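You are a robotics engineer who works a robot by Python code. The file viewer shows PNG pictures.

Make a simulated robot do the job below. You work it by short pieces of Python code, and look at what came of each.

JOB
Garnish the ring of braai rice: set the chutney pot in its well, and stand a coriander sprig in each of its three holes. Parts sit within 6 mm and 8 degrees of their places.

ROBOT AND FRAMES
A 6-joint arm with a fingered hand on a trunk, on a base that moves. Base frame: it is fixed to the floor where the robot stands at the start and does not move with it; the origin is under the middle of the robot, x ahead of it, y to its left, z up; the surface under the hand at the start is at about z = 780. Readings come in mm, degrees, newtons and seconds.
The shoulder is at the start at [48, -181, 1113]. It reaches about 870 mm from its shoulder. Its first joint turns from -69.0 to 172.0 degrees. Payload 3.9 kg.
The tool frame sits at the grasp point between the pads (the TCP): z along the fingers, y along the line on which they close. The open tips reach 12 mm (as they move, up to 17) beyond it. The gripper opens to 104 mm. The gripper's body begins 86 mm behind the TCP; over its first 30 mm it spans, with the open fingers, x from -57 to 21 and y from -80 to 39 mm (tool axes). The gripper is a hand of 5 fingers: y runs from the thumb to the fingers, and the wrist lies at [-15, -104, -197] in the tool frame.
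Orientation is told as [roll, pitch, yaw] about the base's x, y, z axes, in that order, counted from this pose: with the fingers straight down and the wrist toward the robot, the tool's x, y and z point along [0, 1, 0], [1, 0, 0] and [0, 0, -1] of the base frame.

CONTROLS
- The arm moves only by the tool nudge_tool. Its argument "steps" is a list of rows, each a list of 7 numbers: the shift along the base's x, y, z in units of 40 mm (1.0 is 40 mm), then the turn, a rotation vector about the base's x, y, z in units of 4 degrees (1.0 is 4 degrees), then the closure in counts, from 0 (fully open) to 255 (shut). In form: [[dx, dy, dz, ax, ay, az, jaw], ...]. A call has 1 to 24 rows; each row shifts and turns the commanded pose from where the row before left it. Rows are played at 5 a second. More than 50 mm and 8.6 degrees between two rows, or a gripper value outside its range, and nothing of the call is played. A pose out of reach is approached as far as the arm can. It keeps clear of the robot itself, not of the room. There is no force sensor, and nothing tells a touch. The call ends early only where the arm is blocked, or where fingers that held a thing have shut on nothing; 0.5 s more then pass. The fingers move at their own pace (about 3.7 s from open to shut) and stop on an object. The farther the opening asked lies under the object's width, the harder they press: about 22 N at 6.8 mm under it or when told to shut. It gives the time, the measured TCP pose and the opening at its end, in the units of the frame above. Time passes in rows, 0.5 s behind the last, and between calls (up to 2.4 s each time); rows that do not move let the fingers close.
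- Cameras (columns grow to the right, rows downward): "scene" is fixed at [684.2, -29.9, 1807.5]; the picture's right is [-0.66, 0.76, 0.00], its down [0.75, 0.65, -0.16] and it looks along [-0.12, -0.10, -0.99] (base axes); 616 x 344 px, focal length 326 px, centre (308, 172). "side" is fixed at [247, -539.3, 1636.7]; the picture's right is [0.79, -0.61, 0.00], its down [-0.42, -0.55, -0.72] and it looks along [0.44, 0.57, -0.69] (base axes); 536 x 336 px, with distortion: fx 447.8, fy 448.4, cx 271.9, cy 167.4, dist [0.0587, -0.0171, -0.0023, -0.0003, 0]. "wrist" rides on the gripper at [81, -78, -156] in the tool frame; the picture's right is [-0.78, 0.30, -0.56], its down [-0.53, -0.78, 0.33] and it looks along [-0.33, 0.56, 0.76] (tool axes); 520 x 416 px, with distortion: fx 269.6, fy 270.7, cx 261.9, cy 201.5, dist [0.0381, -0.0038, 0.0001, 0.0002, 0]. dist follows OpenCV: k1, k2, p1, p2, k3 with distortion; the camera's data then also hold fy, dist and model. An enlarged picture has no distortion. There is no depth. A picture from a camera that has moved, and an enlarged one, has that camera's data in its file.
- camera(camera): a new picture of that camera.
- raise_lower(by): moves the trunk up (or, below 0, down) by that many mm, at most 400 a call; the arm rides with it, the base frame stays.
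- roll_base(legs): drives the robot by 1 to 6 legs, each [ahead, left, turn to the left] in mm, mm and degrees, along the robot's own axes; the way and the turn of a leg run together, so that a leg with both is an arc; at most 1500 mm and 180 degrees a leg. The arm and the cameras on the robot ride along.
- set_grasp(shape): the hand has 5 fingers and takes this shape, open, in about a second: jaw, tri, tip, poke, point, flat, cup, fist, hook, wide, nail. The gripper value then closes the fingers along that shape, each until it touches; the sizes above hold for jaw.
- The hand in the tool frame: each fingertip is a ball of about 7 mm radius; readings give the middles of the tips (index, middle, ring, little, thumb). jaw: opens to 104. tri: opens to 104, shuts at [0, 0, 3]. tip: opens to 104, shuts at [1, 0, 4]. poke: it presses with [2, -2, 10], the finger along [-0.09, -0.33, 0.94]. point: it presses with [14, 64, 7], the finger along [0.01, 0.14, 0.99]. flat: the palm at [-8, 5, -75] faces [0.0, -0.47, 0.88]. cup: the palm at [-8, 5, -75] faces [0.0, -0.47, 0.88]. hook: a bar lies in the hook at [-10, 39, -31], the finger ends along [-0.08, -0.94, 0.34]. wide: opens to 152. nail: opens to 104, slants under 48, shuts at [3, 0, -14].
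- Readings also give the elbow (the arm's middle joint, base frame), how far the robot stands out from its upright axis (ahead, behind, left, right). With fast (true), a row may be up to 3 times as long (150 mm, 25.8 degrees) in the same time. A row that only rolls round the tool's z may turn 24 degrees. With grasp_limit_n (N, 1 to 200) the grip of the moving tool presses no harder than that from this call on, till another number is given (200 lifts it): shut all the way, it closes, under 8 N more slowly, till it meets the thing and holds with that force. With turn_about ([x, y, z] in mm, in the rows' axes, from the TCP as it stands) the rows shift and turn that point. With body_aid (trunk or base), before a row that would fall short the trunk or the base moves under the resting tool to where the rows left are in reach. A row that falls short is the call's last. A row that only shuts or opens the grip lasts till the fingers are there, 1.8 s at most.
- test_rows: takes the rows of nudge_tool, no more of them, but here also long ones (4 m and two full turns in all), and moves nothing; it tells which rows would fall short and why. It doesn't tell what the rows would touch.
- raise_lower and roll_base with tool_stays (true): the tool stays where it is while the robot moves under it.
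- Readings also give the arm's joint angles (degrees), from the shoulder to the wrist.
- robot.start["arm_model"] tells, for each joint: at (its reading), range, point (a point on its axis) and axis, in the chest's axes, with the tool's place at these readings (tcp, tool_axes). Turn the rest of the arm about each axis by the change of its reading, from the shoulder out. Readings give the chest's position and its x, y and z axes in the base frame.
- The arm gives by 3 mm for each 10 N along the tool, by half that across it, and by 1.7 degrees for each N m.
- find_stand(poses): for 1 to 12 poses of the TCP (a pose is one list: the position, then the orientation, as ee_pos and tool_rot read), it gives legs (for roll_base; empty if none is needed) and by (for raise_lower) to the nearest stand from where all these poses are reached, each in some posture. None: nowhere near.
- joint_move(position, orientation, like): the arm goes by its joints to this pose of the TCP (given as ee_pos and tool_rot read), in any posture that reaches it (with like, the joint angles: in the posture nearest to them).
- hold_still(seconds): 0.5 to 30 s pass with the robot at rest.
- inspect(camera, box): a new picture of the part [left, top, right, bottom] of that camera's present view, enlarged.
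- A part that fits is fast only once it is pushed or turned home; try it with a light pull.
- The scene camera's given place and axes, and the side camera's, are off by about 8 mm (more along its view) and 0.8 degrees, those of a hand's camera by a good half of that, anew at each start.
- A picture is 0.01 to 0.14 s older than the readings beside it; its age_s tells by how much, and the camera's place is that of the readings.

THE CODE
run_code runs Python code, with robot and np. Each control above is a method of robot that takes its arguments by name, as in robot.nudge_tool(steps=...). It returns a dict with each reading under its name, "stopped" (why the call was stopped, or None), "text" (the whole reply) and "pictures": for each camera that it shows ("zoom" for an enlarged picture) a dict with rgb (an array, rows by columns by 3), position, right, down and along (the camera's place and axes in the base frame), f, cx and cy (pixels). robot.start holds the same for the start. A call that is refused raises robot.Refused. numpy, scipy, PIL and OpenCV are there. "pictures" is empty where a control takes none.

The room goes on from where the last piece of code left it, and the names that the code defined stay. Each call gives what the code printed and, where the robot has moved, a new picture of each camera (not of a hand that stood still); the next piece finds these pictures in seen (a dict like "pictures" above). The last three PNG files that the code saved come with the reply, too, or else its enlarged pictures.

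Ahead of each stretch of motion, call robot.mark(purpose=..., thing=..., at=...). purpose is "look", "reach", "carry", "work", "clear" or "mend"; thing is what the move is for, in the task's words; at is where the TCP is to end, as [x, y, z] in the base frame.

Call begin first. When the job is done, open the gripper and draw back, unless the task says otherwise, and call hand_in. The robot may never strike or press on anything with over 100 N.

Request:
begin()

```text
The code runs in /workdir/runs/start0.
clock: 0.0
ee_pos: [525.9, -479.5, 1065.1]
tool_rot: [0.0, 0.0, 0.0]
opening: 103.8
shape: jaw
fingertips: [[5.9, 58.1, 2.6], [-11.3, 59.2, 4.4], [-28.6, 58.6, 0.1], [-42.4, 57.3, -18.9], [0.2, -58.9, 2.3]]
joint angles: [-1.5, 129.8, 0.0, 97.0, 123.2, -39.0, 8.6]
elbow: [115.4, -434.2, 1319.0]
trunk travel left (down, up): [-223.0, 234.0]
robot x, y, heading: [0.9, 4.1, 0.0]
stands out: [602.0, 284.0, 284.0, 543.0]
chest position: [11.0, -5.2, 1117.4]
chest axes: [[0.9894, 0.0006, -0.1451], [0.0, 1.0, 0.0038], [0.1451, -0.0038, 0.9894]]
at 0 s; pictures: scene, wrist, side
```

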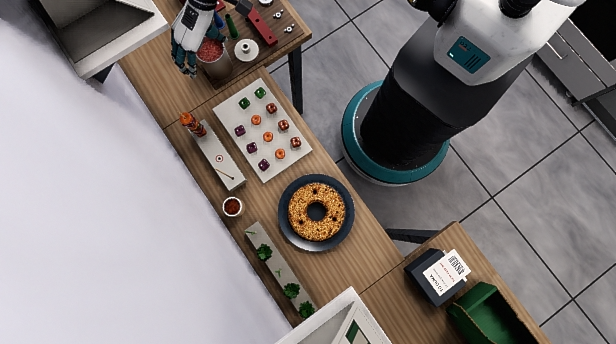

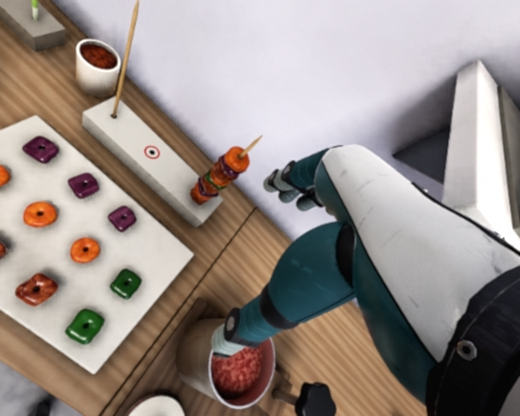

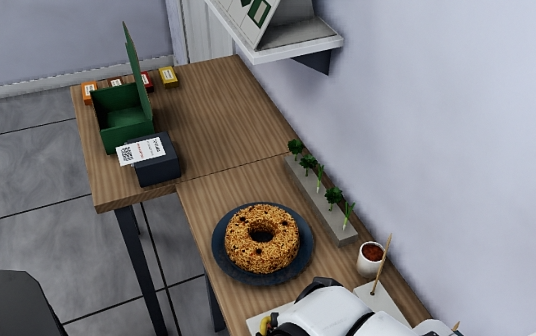

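```python
print(robot.start.keys())
print(robot.start['arm_model'])
for k,v in robot.start['pictures'].items():
    print(k,{a:b for a,b in v.items() if a!='rgb'})
z1=robot.inspect(camera='scene',box=[270,165,366,261])
z2=robot.inspect(camera='scene',box=[210,185,330,335])
z3=robot.inspect(camera='side',box=[270,130,400,290])
for z in (z1,z2,z3):
    print({a:b for a,b in z['pictures']['zoom'].items() if a!='rgb'}, z['pictures']['zoom']['rgb'].shape)
```

```text
dict_keys(['stopped', 'text', 'clock', 'ee_pos', 'tool_rot', 'opening', 'shape', 'fingertips', 'joint angles', 'elbow', 'trunk travel left (down, up)', 'robot x, y, heading', 'stands out', 'chest position', 'chest axes', 'pictures', 'arm_model'])
{'at': [-1.52, 129.85, 0.0, 96.98, 123.19, -39.0, 8.6], 'range': [[-66.0, 170.0], [-23.0, 147.0], [0.0, 0.0], [2.0, 144.0], [-164.0, 164.0], [-115.0, 115.0], [-172.0, 172.0]], 'point': [[38.1, -107.3, 1.3], [38.1, -177.0, 1.6], [39.6, -253.0, 65.4], [73.1, -430.3, 213.8], [173.3, -444.1, 222.8], [383.8, -486.0, 208.5], [422.9, -486.3, 169.9]], 'axis': [[-0.0006, -1.0, 0.0038], [-0.9997, 0.0007, 0.025], [0.0, 0.0, 0.0], [0.0196, 0.6437, 0.7651], [0.9904, 0.0924, -0.1031], [0.1039, -0.9881, 0.1131], [0.7122, -0.0055, -0.702]], 'slides': [False, False, False, False, False, False, False], 'tcp': [516.0, -472.4, 28.6], 'tool_axes': [[0.001, 1.0, -0.0067], [0.9892, -0.0001, 0.1463], [0.1463, -0.0068, -0.9892]]}
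scene {'position': array([ 684.2,  -29.9, 1807.5]), 'right': array([-0.6554,  0.7553,  0.    ]), 'down': array([ 0.746 ,  0.6474, -0.1558]), 'along': array([-0.1177, -0.1021, -0.9878]), 'f': 326.1, 'cx': 308.0, 'cy': 172.0, 'age_s': 0.071}
wrist {'position': array([ 449.1, -398.8, 1221.1]), 'right': array([ 0.2952, -0.7771,  0.5559]), 'down': array([-0.7776, -0.5335, -0.3326]), 'along': array([ 0.555 , -0.3341, -0.7618]), 'f': 269.6, 'cx': 261.9, 'cy': 201.5, 'fy': 270.7, 'dist': array([ 0.0381, -0.0038,  0.0001,  0.0002,  0.    ]), 'model': 'radial', 'age_s': 0.028}
side {'position': array([ 247. , -539.3, 1636.7]), 'right': array([ 0.791 , -0.6118,  0.    ]), 'down': array([-0.4239, -0.548 , -0.7211]), 'along': array([ 0.4412,  0.5704, -0.6928]), 'f': 447.8, 'cx': 271.9, 'cy': 167.4, 'fy': 448.4, 'dist': array([ 0.0587, -0.0171, -0.0023, -0.0003,  0.    ]), 'model': 'radial', 'age_s': 0.058}
{'position': array([ 684.2,  -29.9, 1807.5]), 'right': array([-0.6554,  0.7553,  0.    ]), 'down': array([ 0.746 ,  0.6474, -0.1558]), 'along': array([-0.1177, -0.1021, -0.9878]), 'f': 1168.7, 'cx': 272.2, 'cy': 25.1, 'age_s': 0.071} (344, 616, 3)
{'position': array([ 684.2,  -29.9, 1807.5]), 'right': array([-0.6554,  0.7553,  0.    ]), 'down': array([ 0.746 ,  0.6474, -0.1558]), 'along': array([-0.1177, -0.1021, -0.9878]), 'f': 747.9, 'cx': 395.1, 'cy': -29.8, 'age_s': 0.071} (344, 616, 3)
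{'position': array([ 247. , -539.3, 1636.7]), 'right': array([ 0.791 , -0.6118,  0.    ]), 'down': array([-0.4239, -0.548 , -0.7211]), 'along': array([ 0.4412,  0.5704, -0.6928]), 'f': 931.7, 'cx': 137.2, 'cy': 77.6, 'age_s': 0.058} (332, 536, 3)
at 0 s; pictures: 002_zoom.png, 003_zoom.png, 004_zoom.png
```

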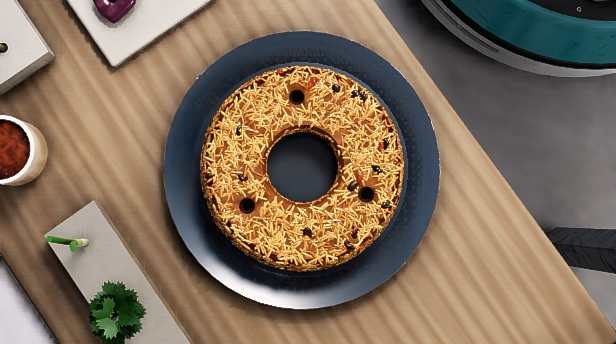

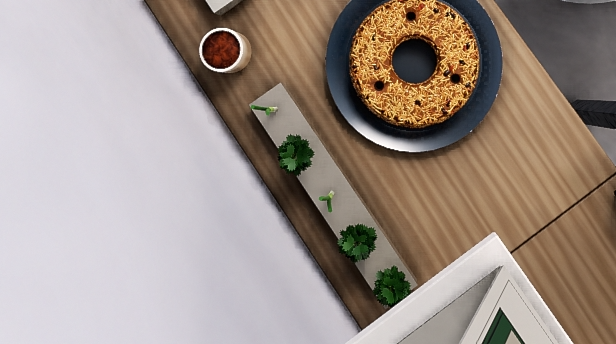

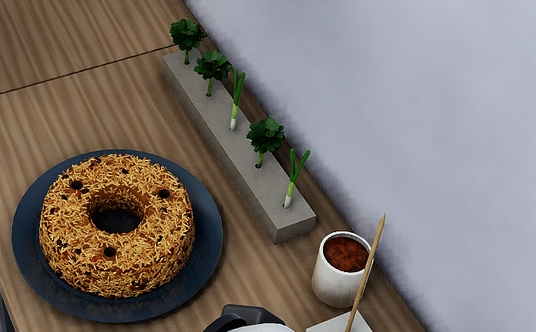

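```python
import cv2
from PIL import Image
def zoom(cam,cx,cy,w,name=None,up=2):
    W,H={'scene':(616,344),'side':(536,336),'wrist':(520,416)}[cam]
    h=w*H/W
    z=robot.inspect(camera=cam,box=[cx-w/2,cy-h/2,cx+w/2,cy+h/2])['pictures']['zoom']
    if name:
        im=Image.fromarray(z['rgb']); im=im.resize((im.width*up,im.height*up),Image.BICUBIC); im.save(name)
    return z
def ray(p,u,v):
    fx=p['f'];fy=p.get('fy',fx)
    if 'dist' in p:
        K=np.array([[fx,0,p['cx']],[0,fy,p['cy']],[0,0,1]])
        x,y=cv2.undistortPoints(np.array([[[u,v]]],float),K,np.array(p['dist'],float))[0,0]
    else: x=(u-p['cx'])/fx;y=(v-p['cy'])/fy
    d=x*np.array(p['right'])+y*np.array(p['down'])+np.array(p['along'])
    return np.array(p['position'],float),d/np.linalg.norm(d)
def onz(p,u,v,z):
    o,d=ray(p,u,v); return o+d*(z-o[2])/d[2]
def tri(*rs):
    A=np.zeros((3,3));b=np.zeros(3)
    for o,d in rs:
        M=np.eye(3)-np.outer(d,d);A+=M;b+=M@o
    X=np.linalg.solve(A,b)
    return X,[round(float(np.linalg.norm(np.cross(X-o,d))),1) for o,d in rs]
def proj(p,X):
    X=np.atleast_2d(X)-np.array(p['position'])
    c=np.stack([X@p['right'],X@p['down'],X@p['along']],1)
    fx=p['f'];fy=p.get('fy',fx)
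    K=np.array([[fx,0,p['cx']],[0,fy,p['cy']],[0,0,1]])
    return cv2.projectPoints(c,np.zeros(3),np.zeros(3),K,np.array(p.get('dist',np.zeros(5)),float))[0][:,0]
np.set_printoptions(precision=1,suppress=True)
S0=robot.start['pictures']
a1=zoom('side',310,165,90,'a1.png')
a2=zoom('side',350,220,110,'a2.png')
a3=zoom('side',263,243,130,'a3.png')
```

```text
at 0 s; pictures: a1.png, a2.png, a3.png
```

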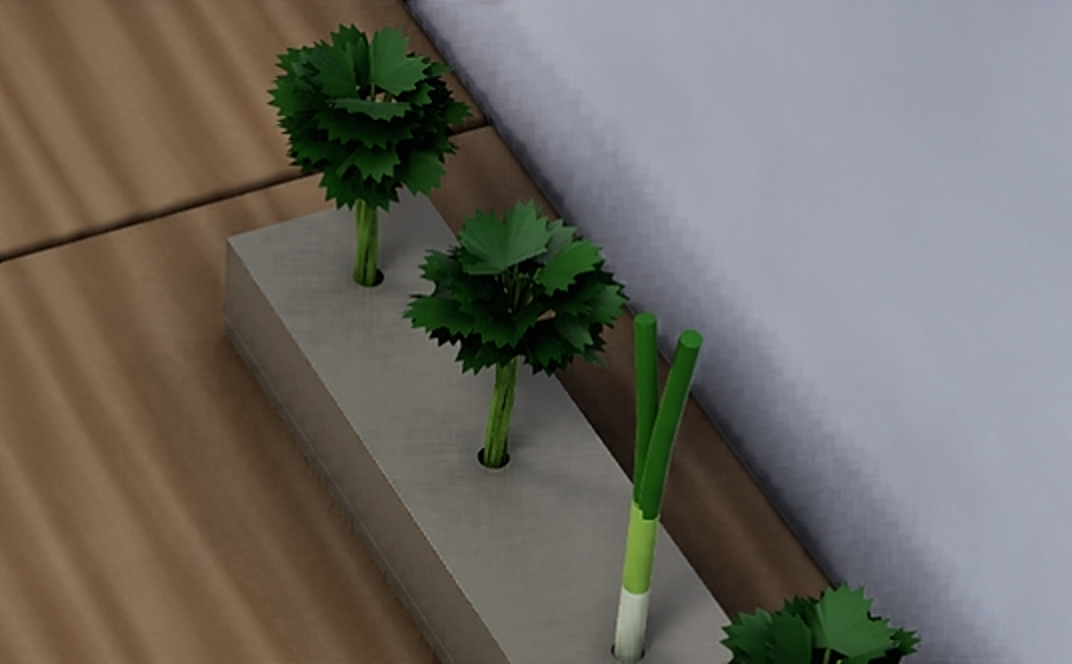

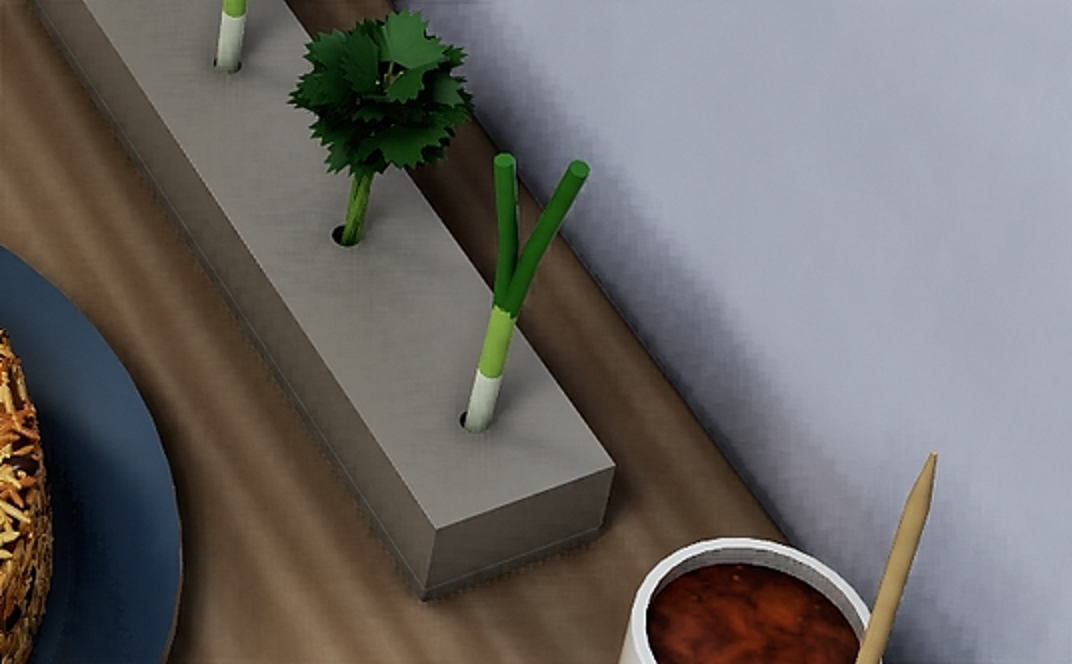

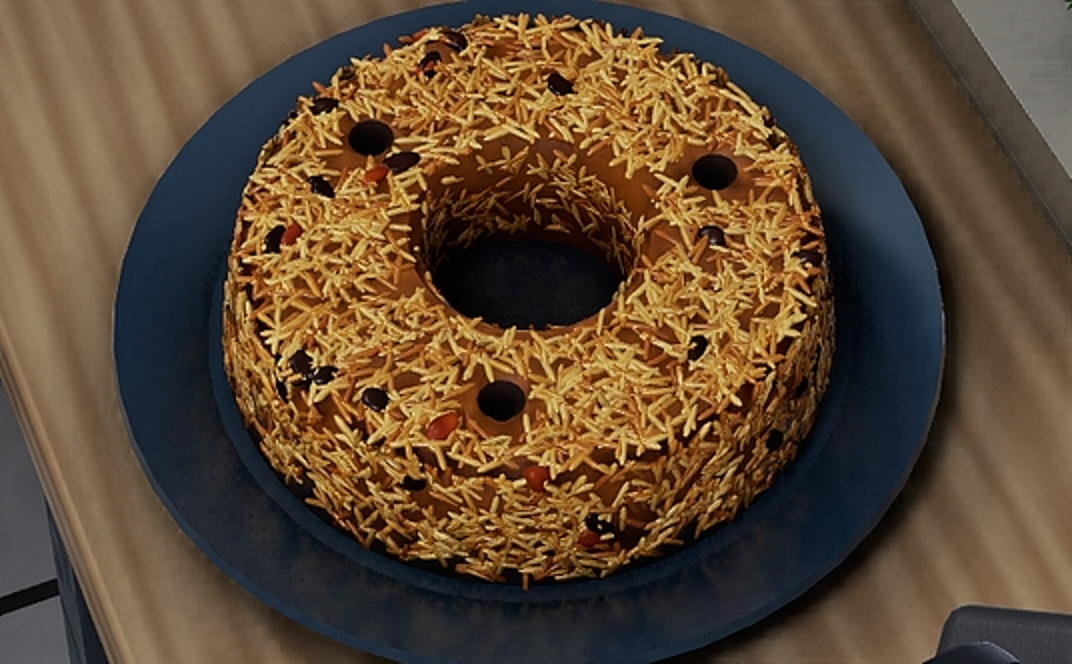

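```python
b1=zoom('scene',316,212,130,'b1.png')
b2=zoom('scene',245,225,110,'b2.png')
b3=zoom('scene',290,290,120,'b3.png')
```

```text
at 0 s; pictures: b1.png, b2.png, b3.png
```

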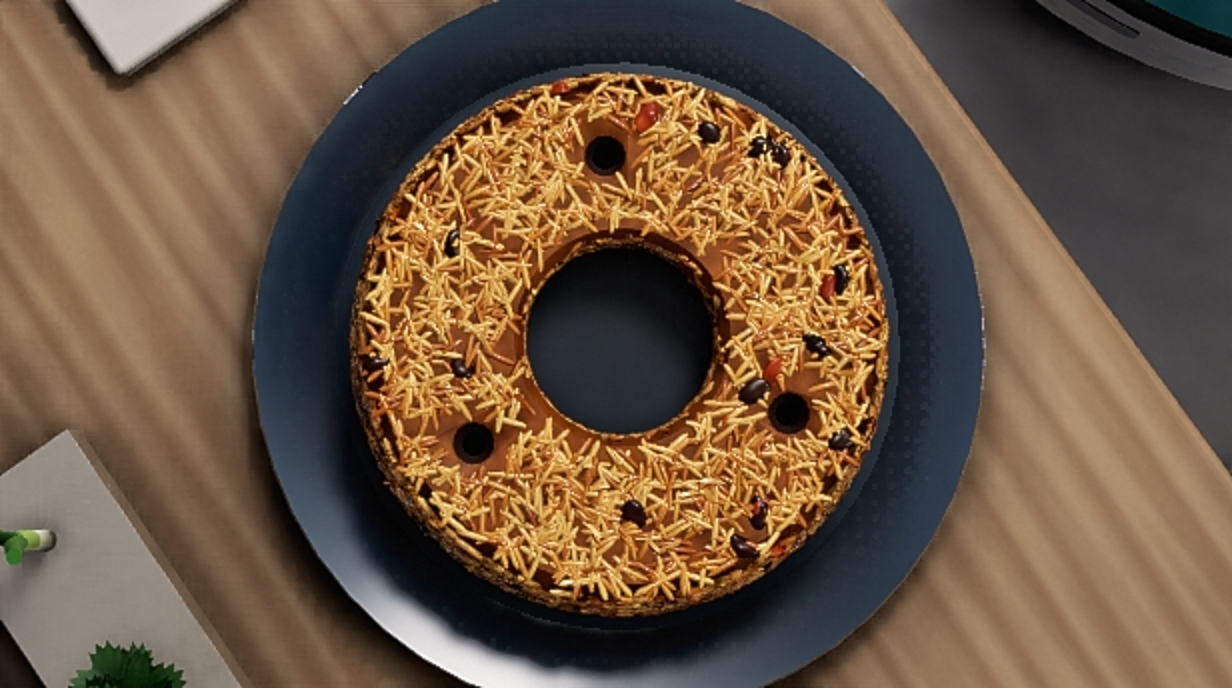

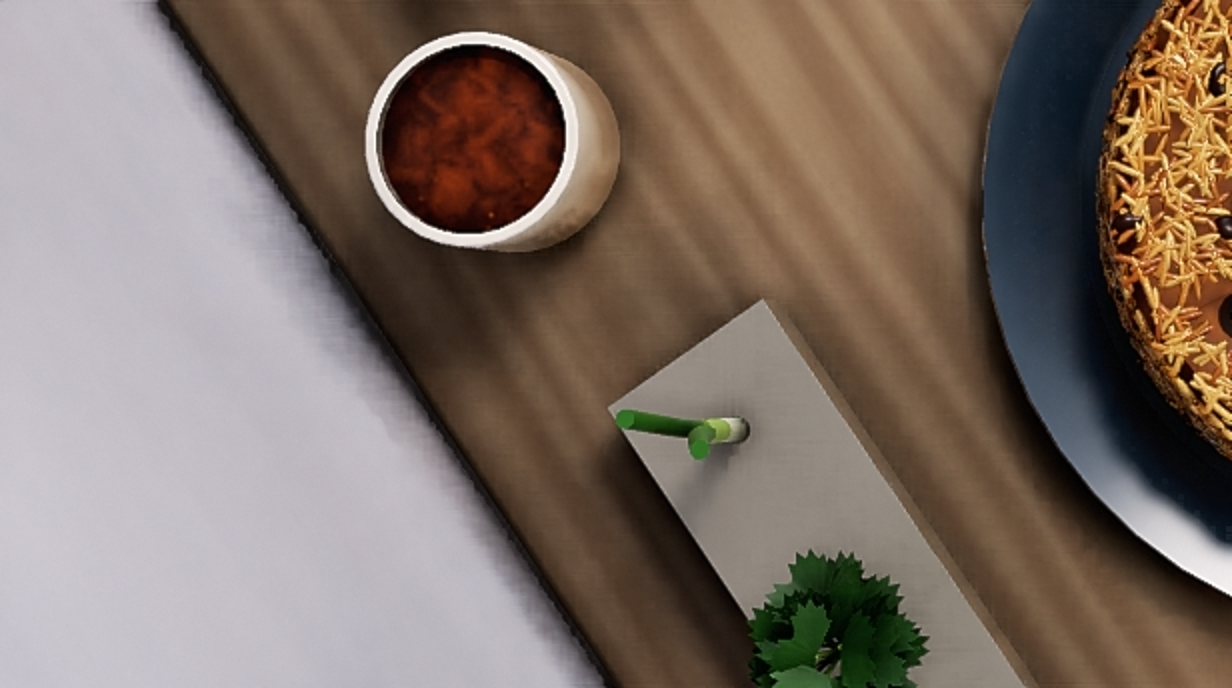

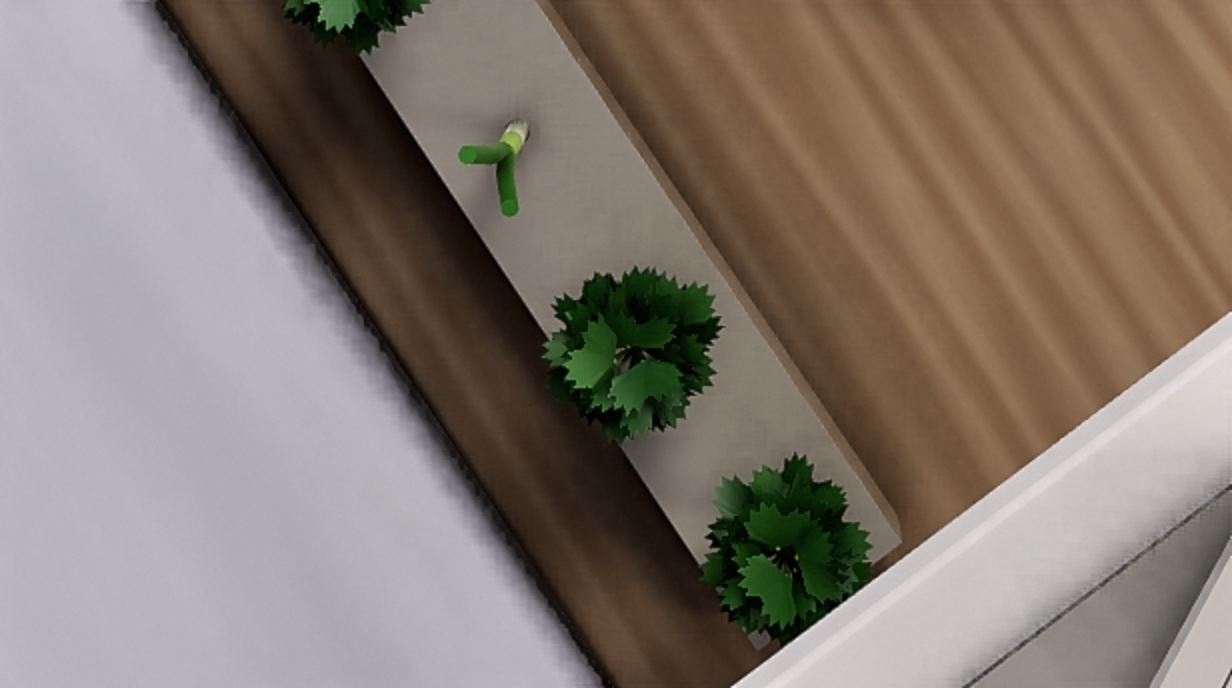

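```python
c1=zoom('side',372,265,100,'c1.png')
c2=zoom('wrist',75,60,150,'c2.png')
c3=zoom('scene',200,90,280,'c3.png')
```

```text
at 0 s; pictures: c1.png, c2.png, c3.png
```

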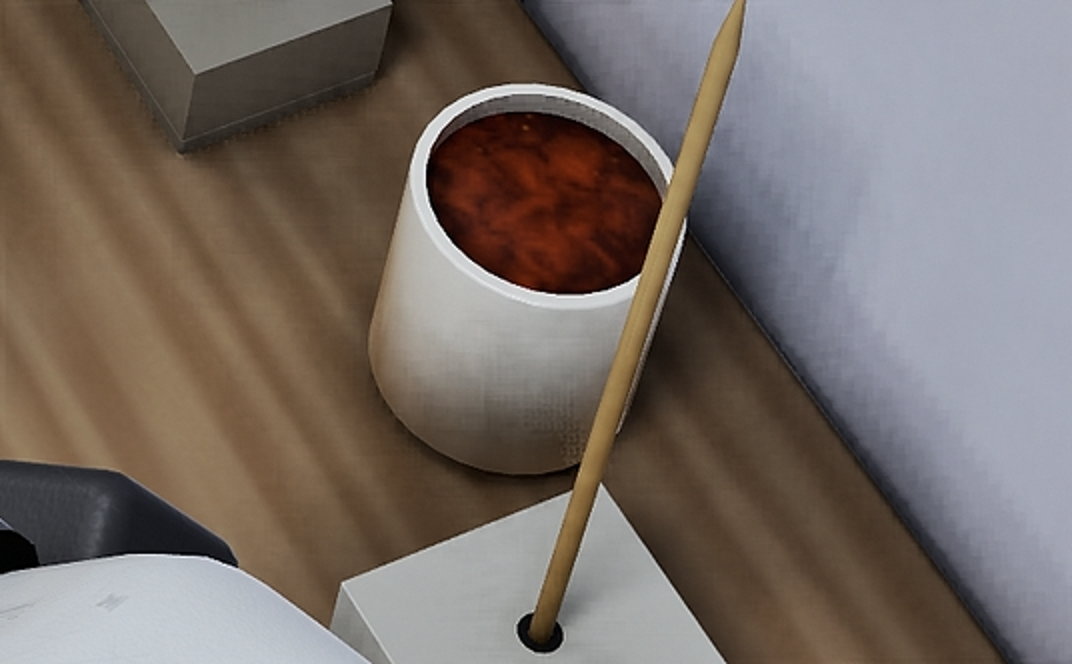

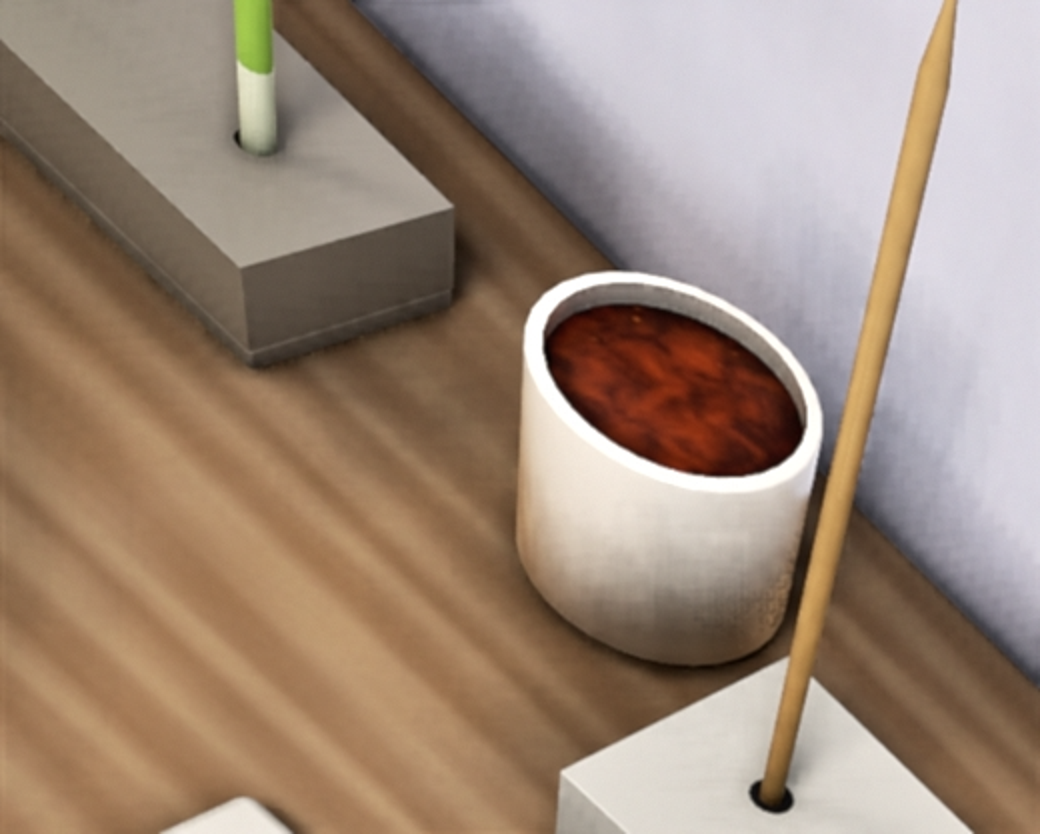

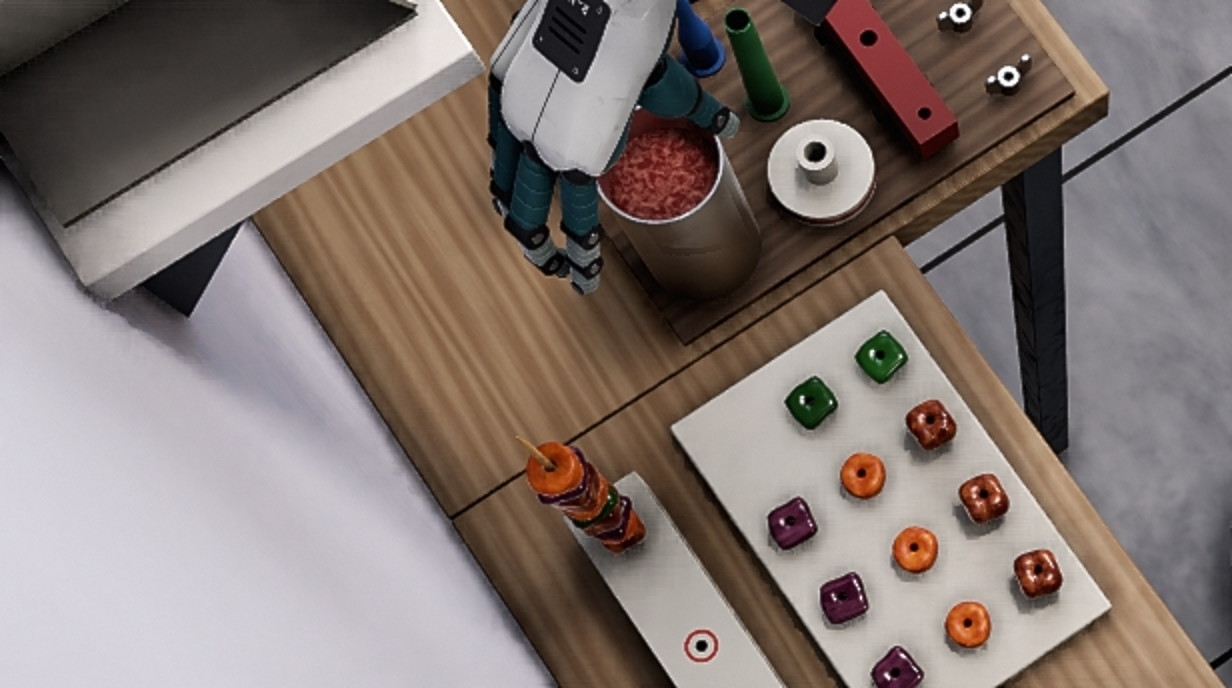

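```python
def R2(p,U,V,up=2): return ray(p,U/up,V/up)
feat={
'holeA':[(b1,605.5,155),(a3,501,401)],
'holeB':[(b1,474,443),(a3,714.5,172)],
'holeC':[(b1,789,412),(a3,371,137.5)],
'rackc1':[(b2,764,299),(a2,437,529),(c2,243,267)],
'rackc2':[(b2,608,408),(a2,615,464),(c2,454,206)],
'rackc3':[(b3,902,543),(a1,228,238)],
'onion1':[(b2,737,430),(a2,476,421),(c2,255,141)],
'onion2':[(b3,517,131),(a2,228,65)],
'on1tipA':[(b2,625,419),(a2,580,168)],
'on1tipB':[(b2,699,449),(a2,505,160)],
'on2tipA':[(b3,467,155),(a1,690,339)],
'on2tipB':[(b3,510,207),(a1,645,320)],
'potrim':[(b2,472,140),(c1,549,196),(c2,673,381)],
'seed':[(b2,491,214),(c1,527,128),(c2,637,319)],
'rackfoot':[(a2,425,598),(c2,251,365)],
'skewtip':[(a2,934,453),(c2,951,-6)],
'skewhole':[(c1,540,633),(c2,772,796)],
'standc':[(c1,342,582),(c2,561,771)],
}
for k,v in feat.items():
    print(k,*tri(*[R2(*a) for a in v]))
    if len(v)==3: print('    ',tri(R2(*v[0]),R2(*v[1]))[0],tri(R2(*v[0]),R2(*v[2]))[0])
```

```text
holeA [590.  -68.4 821.1] [12.0, 12.0]
holeB [686.4 -40.2 818.3] [11.9, 11.9]
holeC [614.1  28.1 821. ] [11.3, 11.3]
rackc1 [ 769.3 -142.3  794.9] [12.2, 13.3, 1.2]
     [ 769.1 -142.   793.6] [ 774.5 -146.3  796.2]
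rackc2 [ 818.4 -154.3  795.2] [12.6, 13.9, 1.6]
     [ 818.6 -154.   792.6] [ 824.  -158.2  796.8]
rackc3 [846.4 163.7 790.2] [10.8, 10.8]
onion1 [ 799.9 -123.9  795.3] [12.5, 13.1, 1.2]
     [ 800.1 -123.8  793.1] [ 805.  -127.6  797.1]
onion2 [832.3   4.2 791.5] [12.1, 12.1]
on1tipA [ 804.1 -136.4  895.5] [12.0, 12.0]
on1tipB [ 798.8 -118.8  886.2] [12.0, 12.0]
on2tipA [830.1  -4.8 894.5] [11.3, 11.3]
on2tipB [834.5  12.8 884. ] [11.1, 11.1]
potrim [ 785.7 -224.6  829. ] [12.8, 13.8, 1.4]
     [ 785.8 -224.6  826.4] [ 791.4 -228.3  830.3]
seed [ 797.4 -208.5  824.9] [12.5, 13.9, 1.7]
     [ 797.4 -208.2  822.4] [ 803.2 -212.3  826.1]
rackfoot [ 744.6 -154.3  796.8] [6.9, 6.9]
skewtip [ 695.6 -294.2 1030.3] [4.1, 4.1]
skewhole [ 622.3 -329.2  961.9] [1.4, 1.4]
standc [ 576.2 -324.3 1013.5] [3.8, 3.8]
at 0 s; pictures: none, as the robot has not moved
```

```python
d1=zoom('wrist',130,250,320,'d1.png')
d2=zoom('scene',245,140,200,'d2.png')
d3=zoom('scene',195,50,103,'d3.png')
```

```text
Traceback (most recent call last):
  File "code6", line 1, in <module>
    d1=zoom('wrist',130,250,320,'d1.png')
  File "code2", line 6, in zoom
    z=robot.inspect(camera=cam,box=[cx-w/2,cy-h/2,cx+w/2,cy+h/2])['pictures']['zoom']
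      ~~~~~~~~~~~~~^^^^^^^^^^^^^^^^^^^^^^^^^^^^^^^^^^^^^^^^^^^^^^
Refused: -30.0 is not a number from 0 to 520
at 0 s; pictures: none, as the robot has not moved
```

```python
e1=zoom('side',160,170,170,'e1.png')
e2=zoom('scene',410,270,200,'e2.png')
e3=zoom('side',280,60,180,'e3.png')
```

```text
at 0 s; pictures: e1.png, e2.png, e3.png
```

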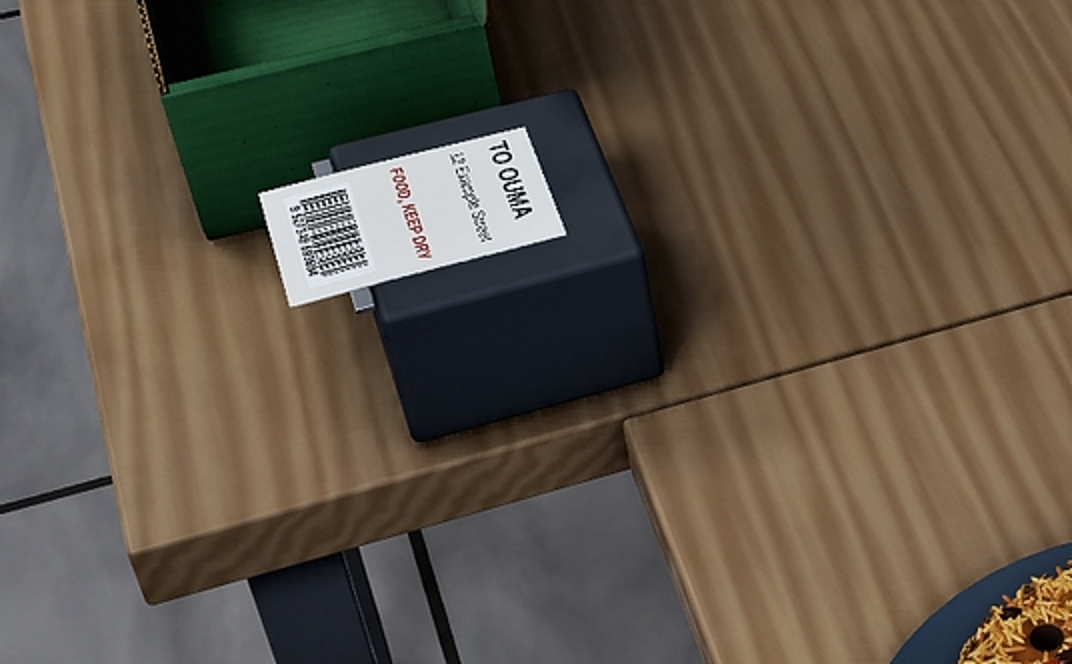

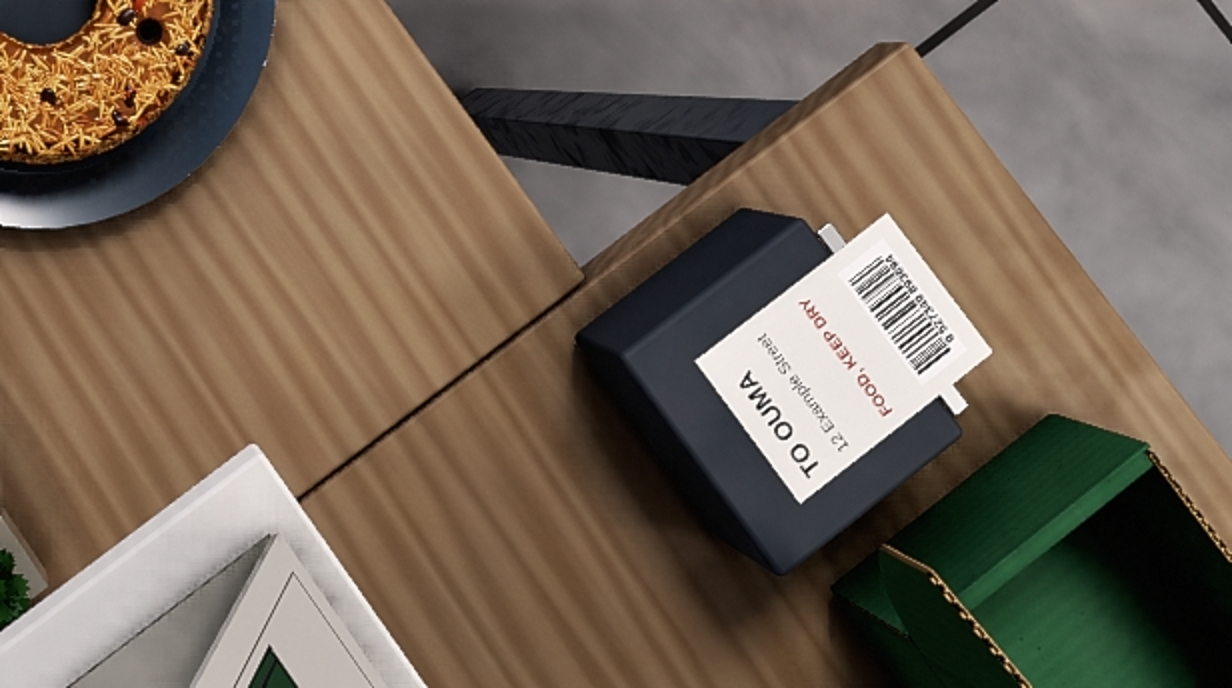

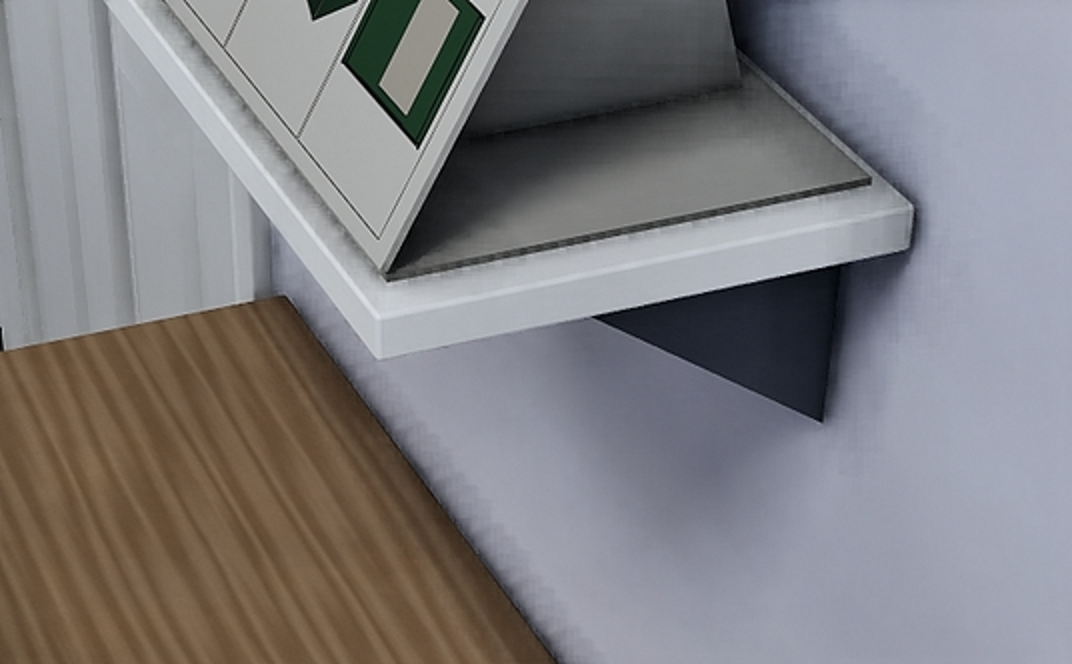

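```python
f1=zoom('wrist',295,185,100,'f1.png')
f2=zoom('wrist',240,330,100,'f2.png')
f3=zoom('scene',222,172,103,'f3.png')
```

```text
at 0 s; pictures: f1.png, f2.png, f3.png
```

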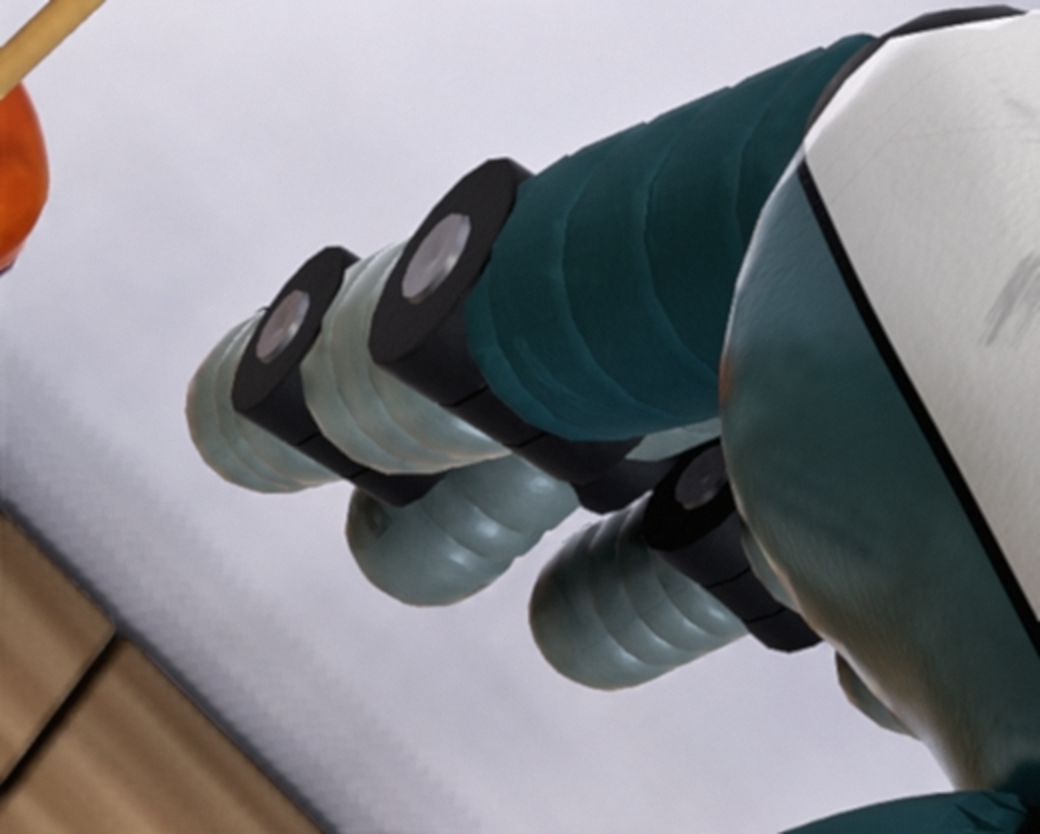

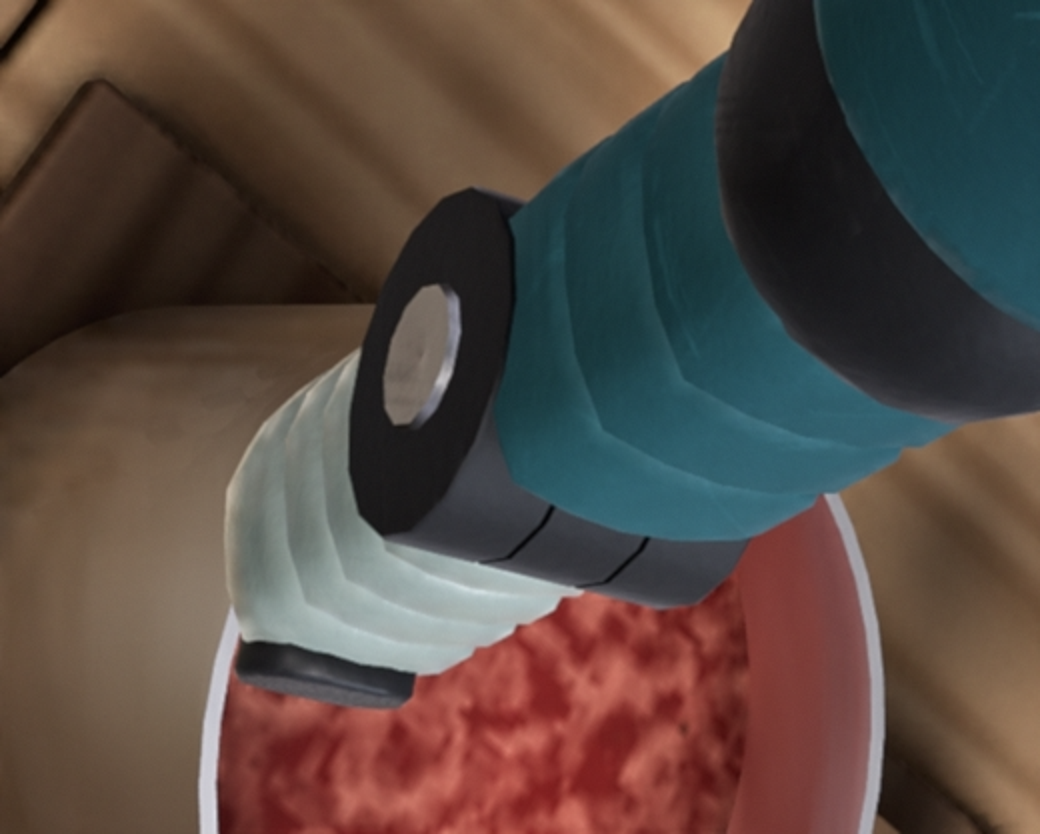

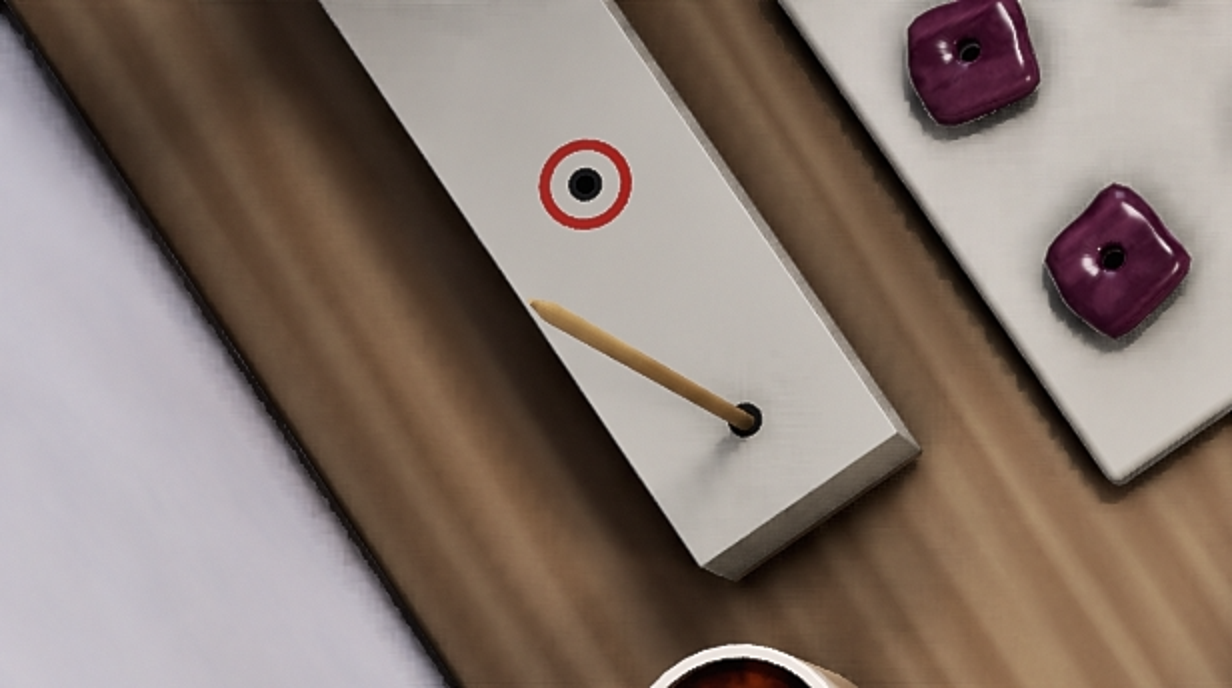

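```python
def zoom(cam,cx,cy,w,name=None,up=2):
    W,H={'scene':(616,344),'side':(536,336),'wrist':(520,416)}[cam]
    h=w*H/W
    cx=float(np.clip(cx,w/2,W-w/2));cy=float(np.clip(cy,h/2,H-h/2))
    z=robot.inspect(camera=cam,box=[max(0,cx-w/2),max(0,cy-h/2),min(W,cx+w/2),min(H,cy+h/2)])['pictures']['zoom']
    z['cam']=cam
    if name:
        im=Image.fromarray(z['rgb']); im=im.resize((im.width*up,im.height*up),Image.BICUBIC); im.save(name)
    return z
for p in (a1,a2,a3,c1,e1,e3): p['cam']='side'
for p in (b1,b2,b3,c3,e2,f3): p['cam']='scene'
for p in (c2,f1,f2): p['cam']='wrist'
d1=zoom('wrist',160,250,320,'d1.png')
d2=zoom('scene',245,130,200,'d2.png')
d3=zoom('scene',195,50,103,'d3.png')
```

```text
at 0 s; pictures: d1.png, d2.png, d3.png
```

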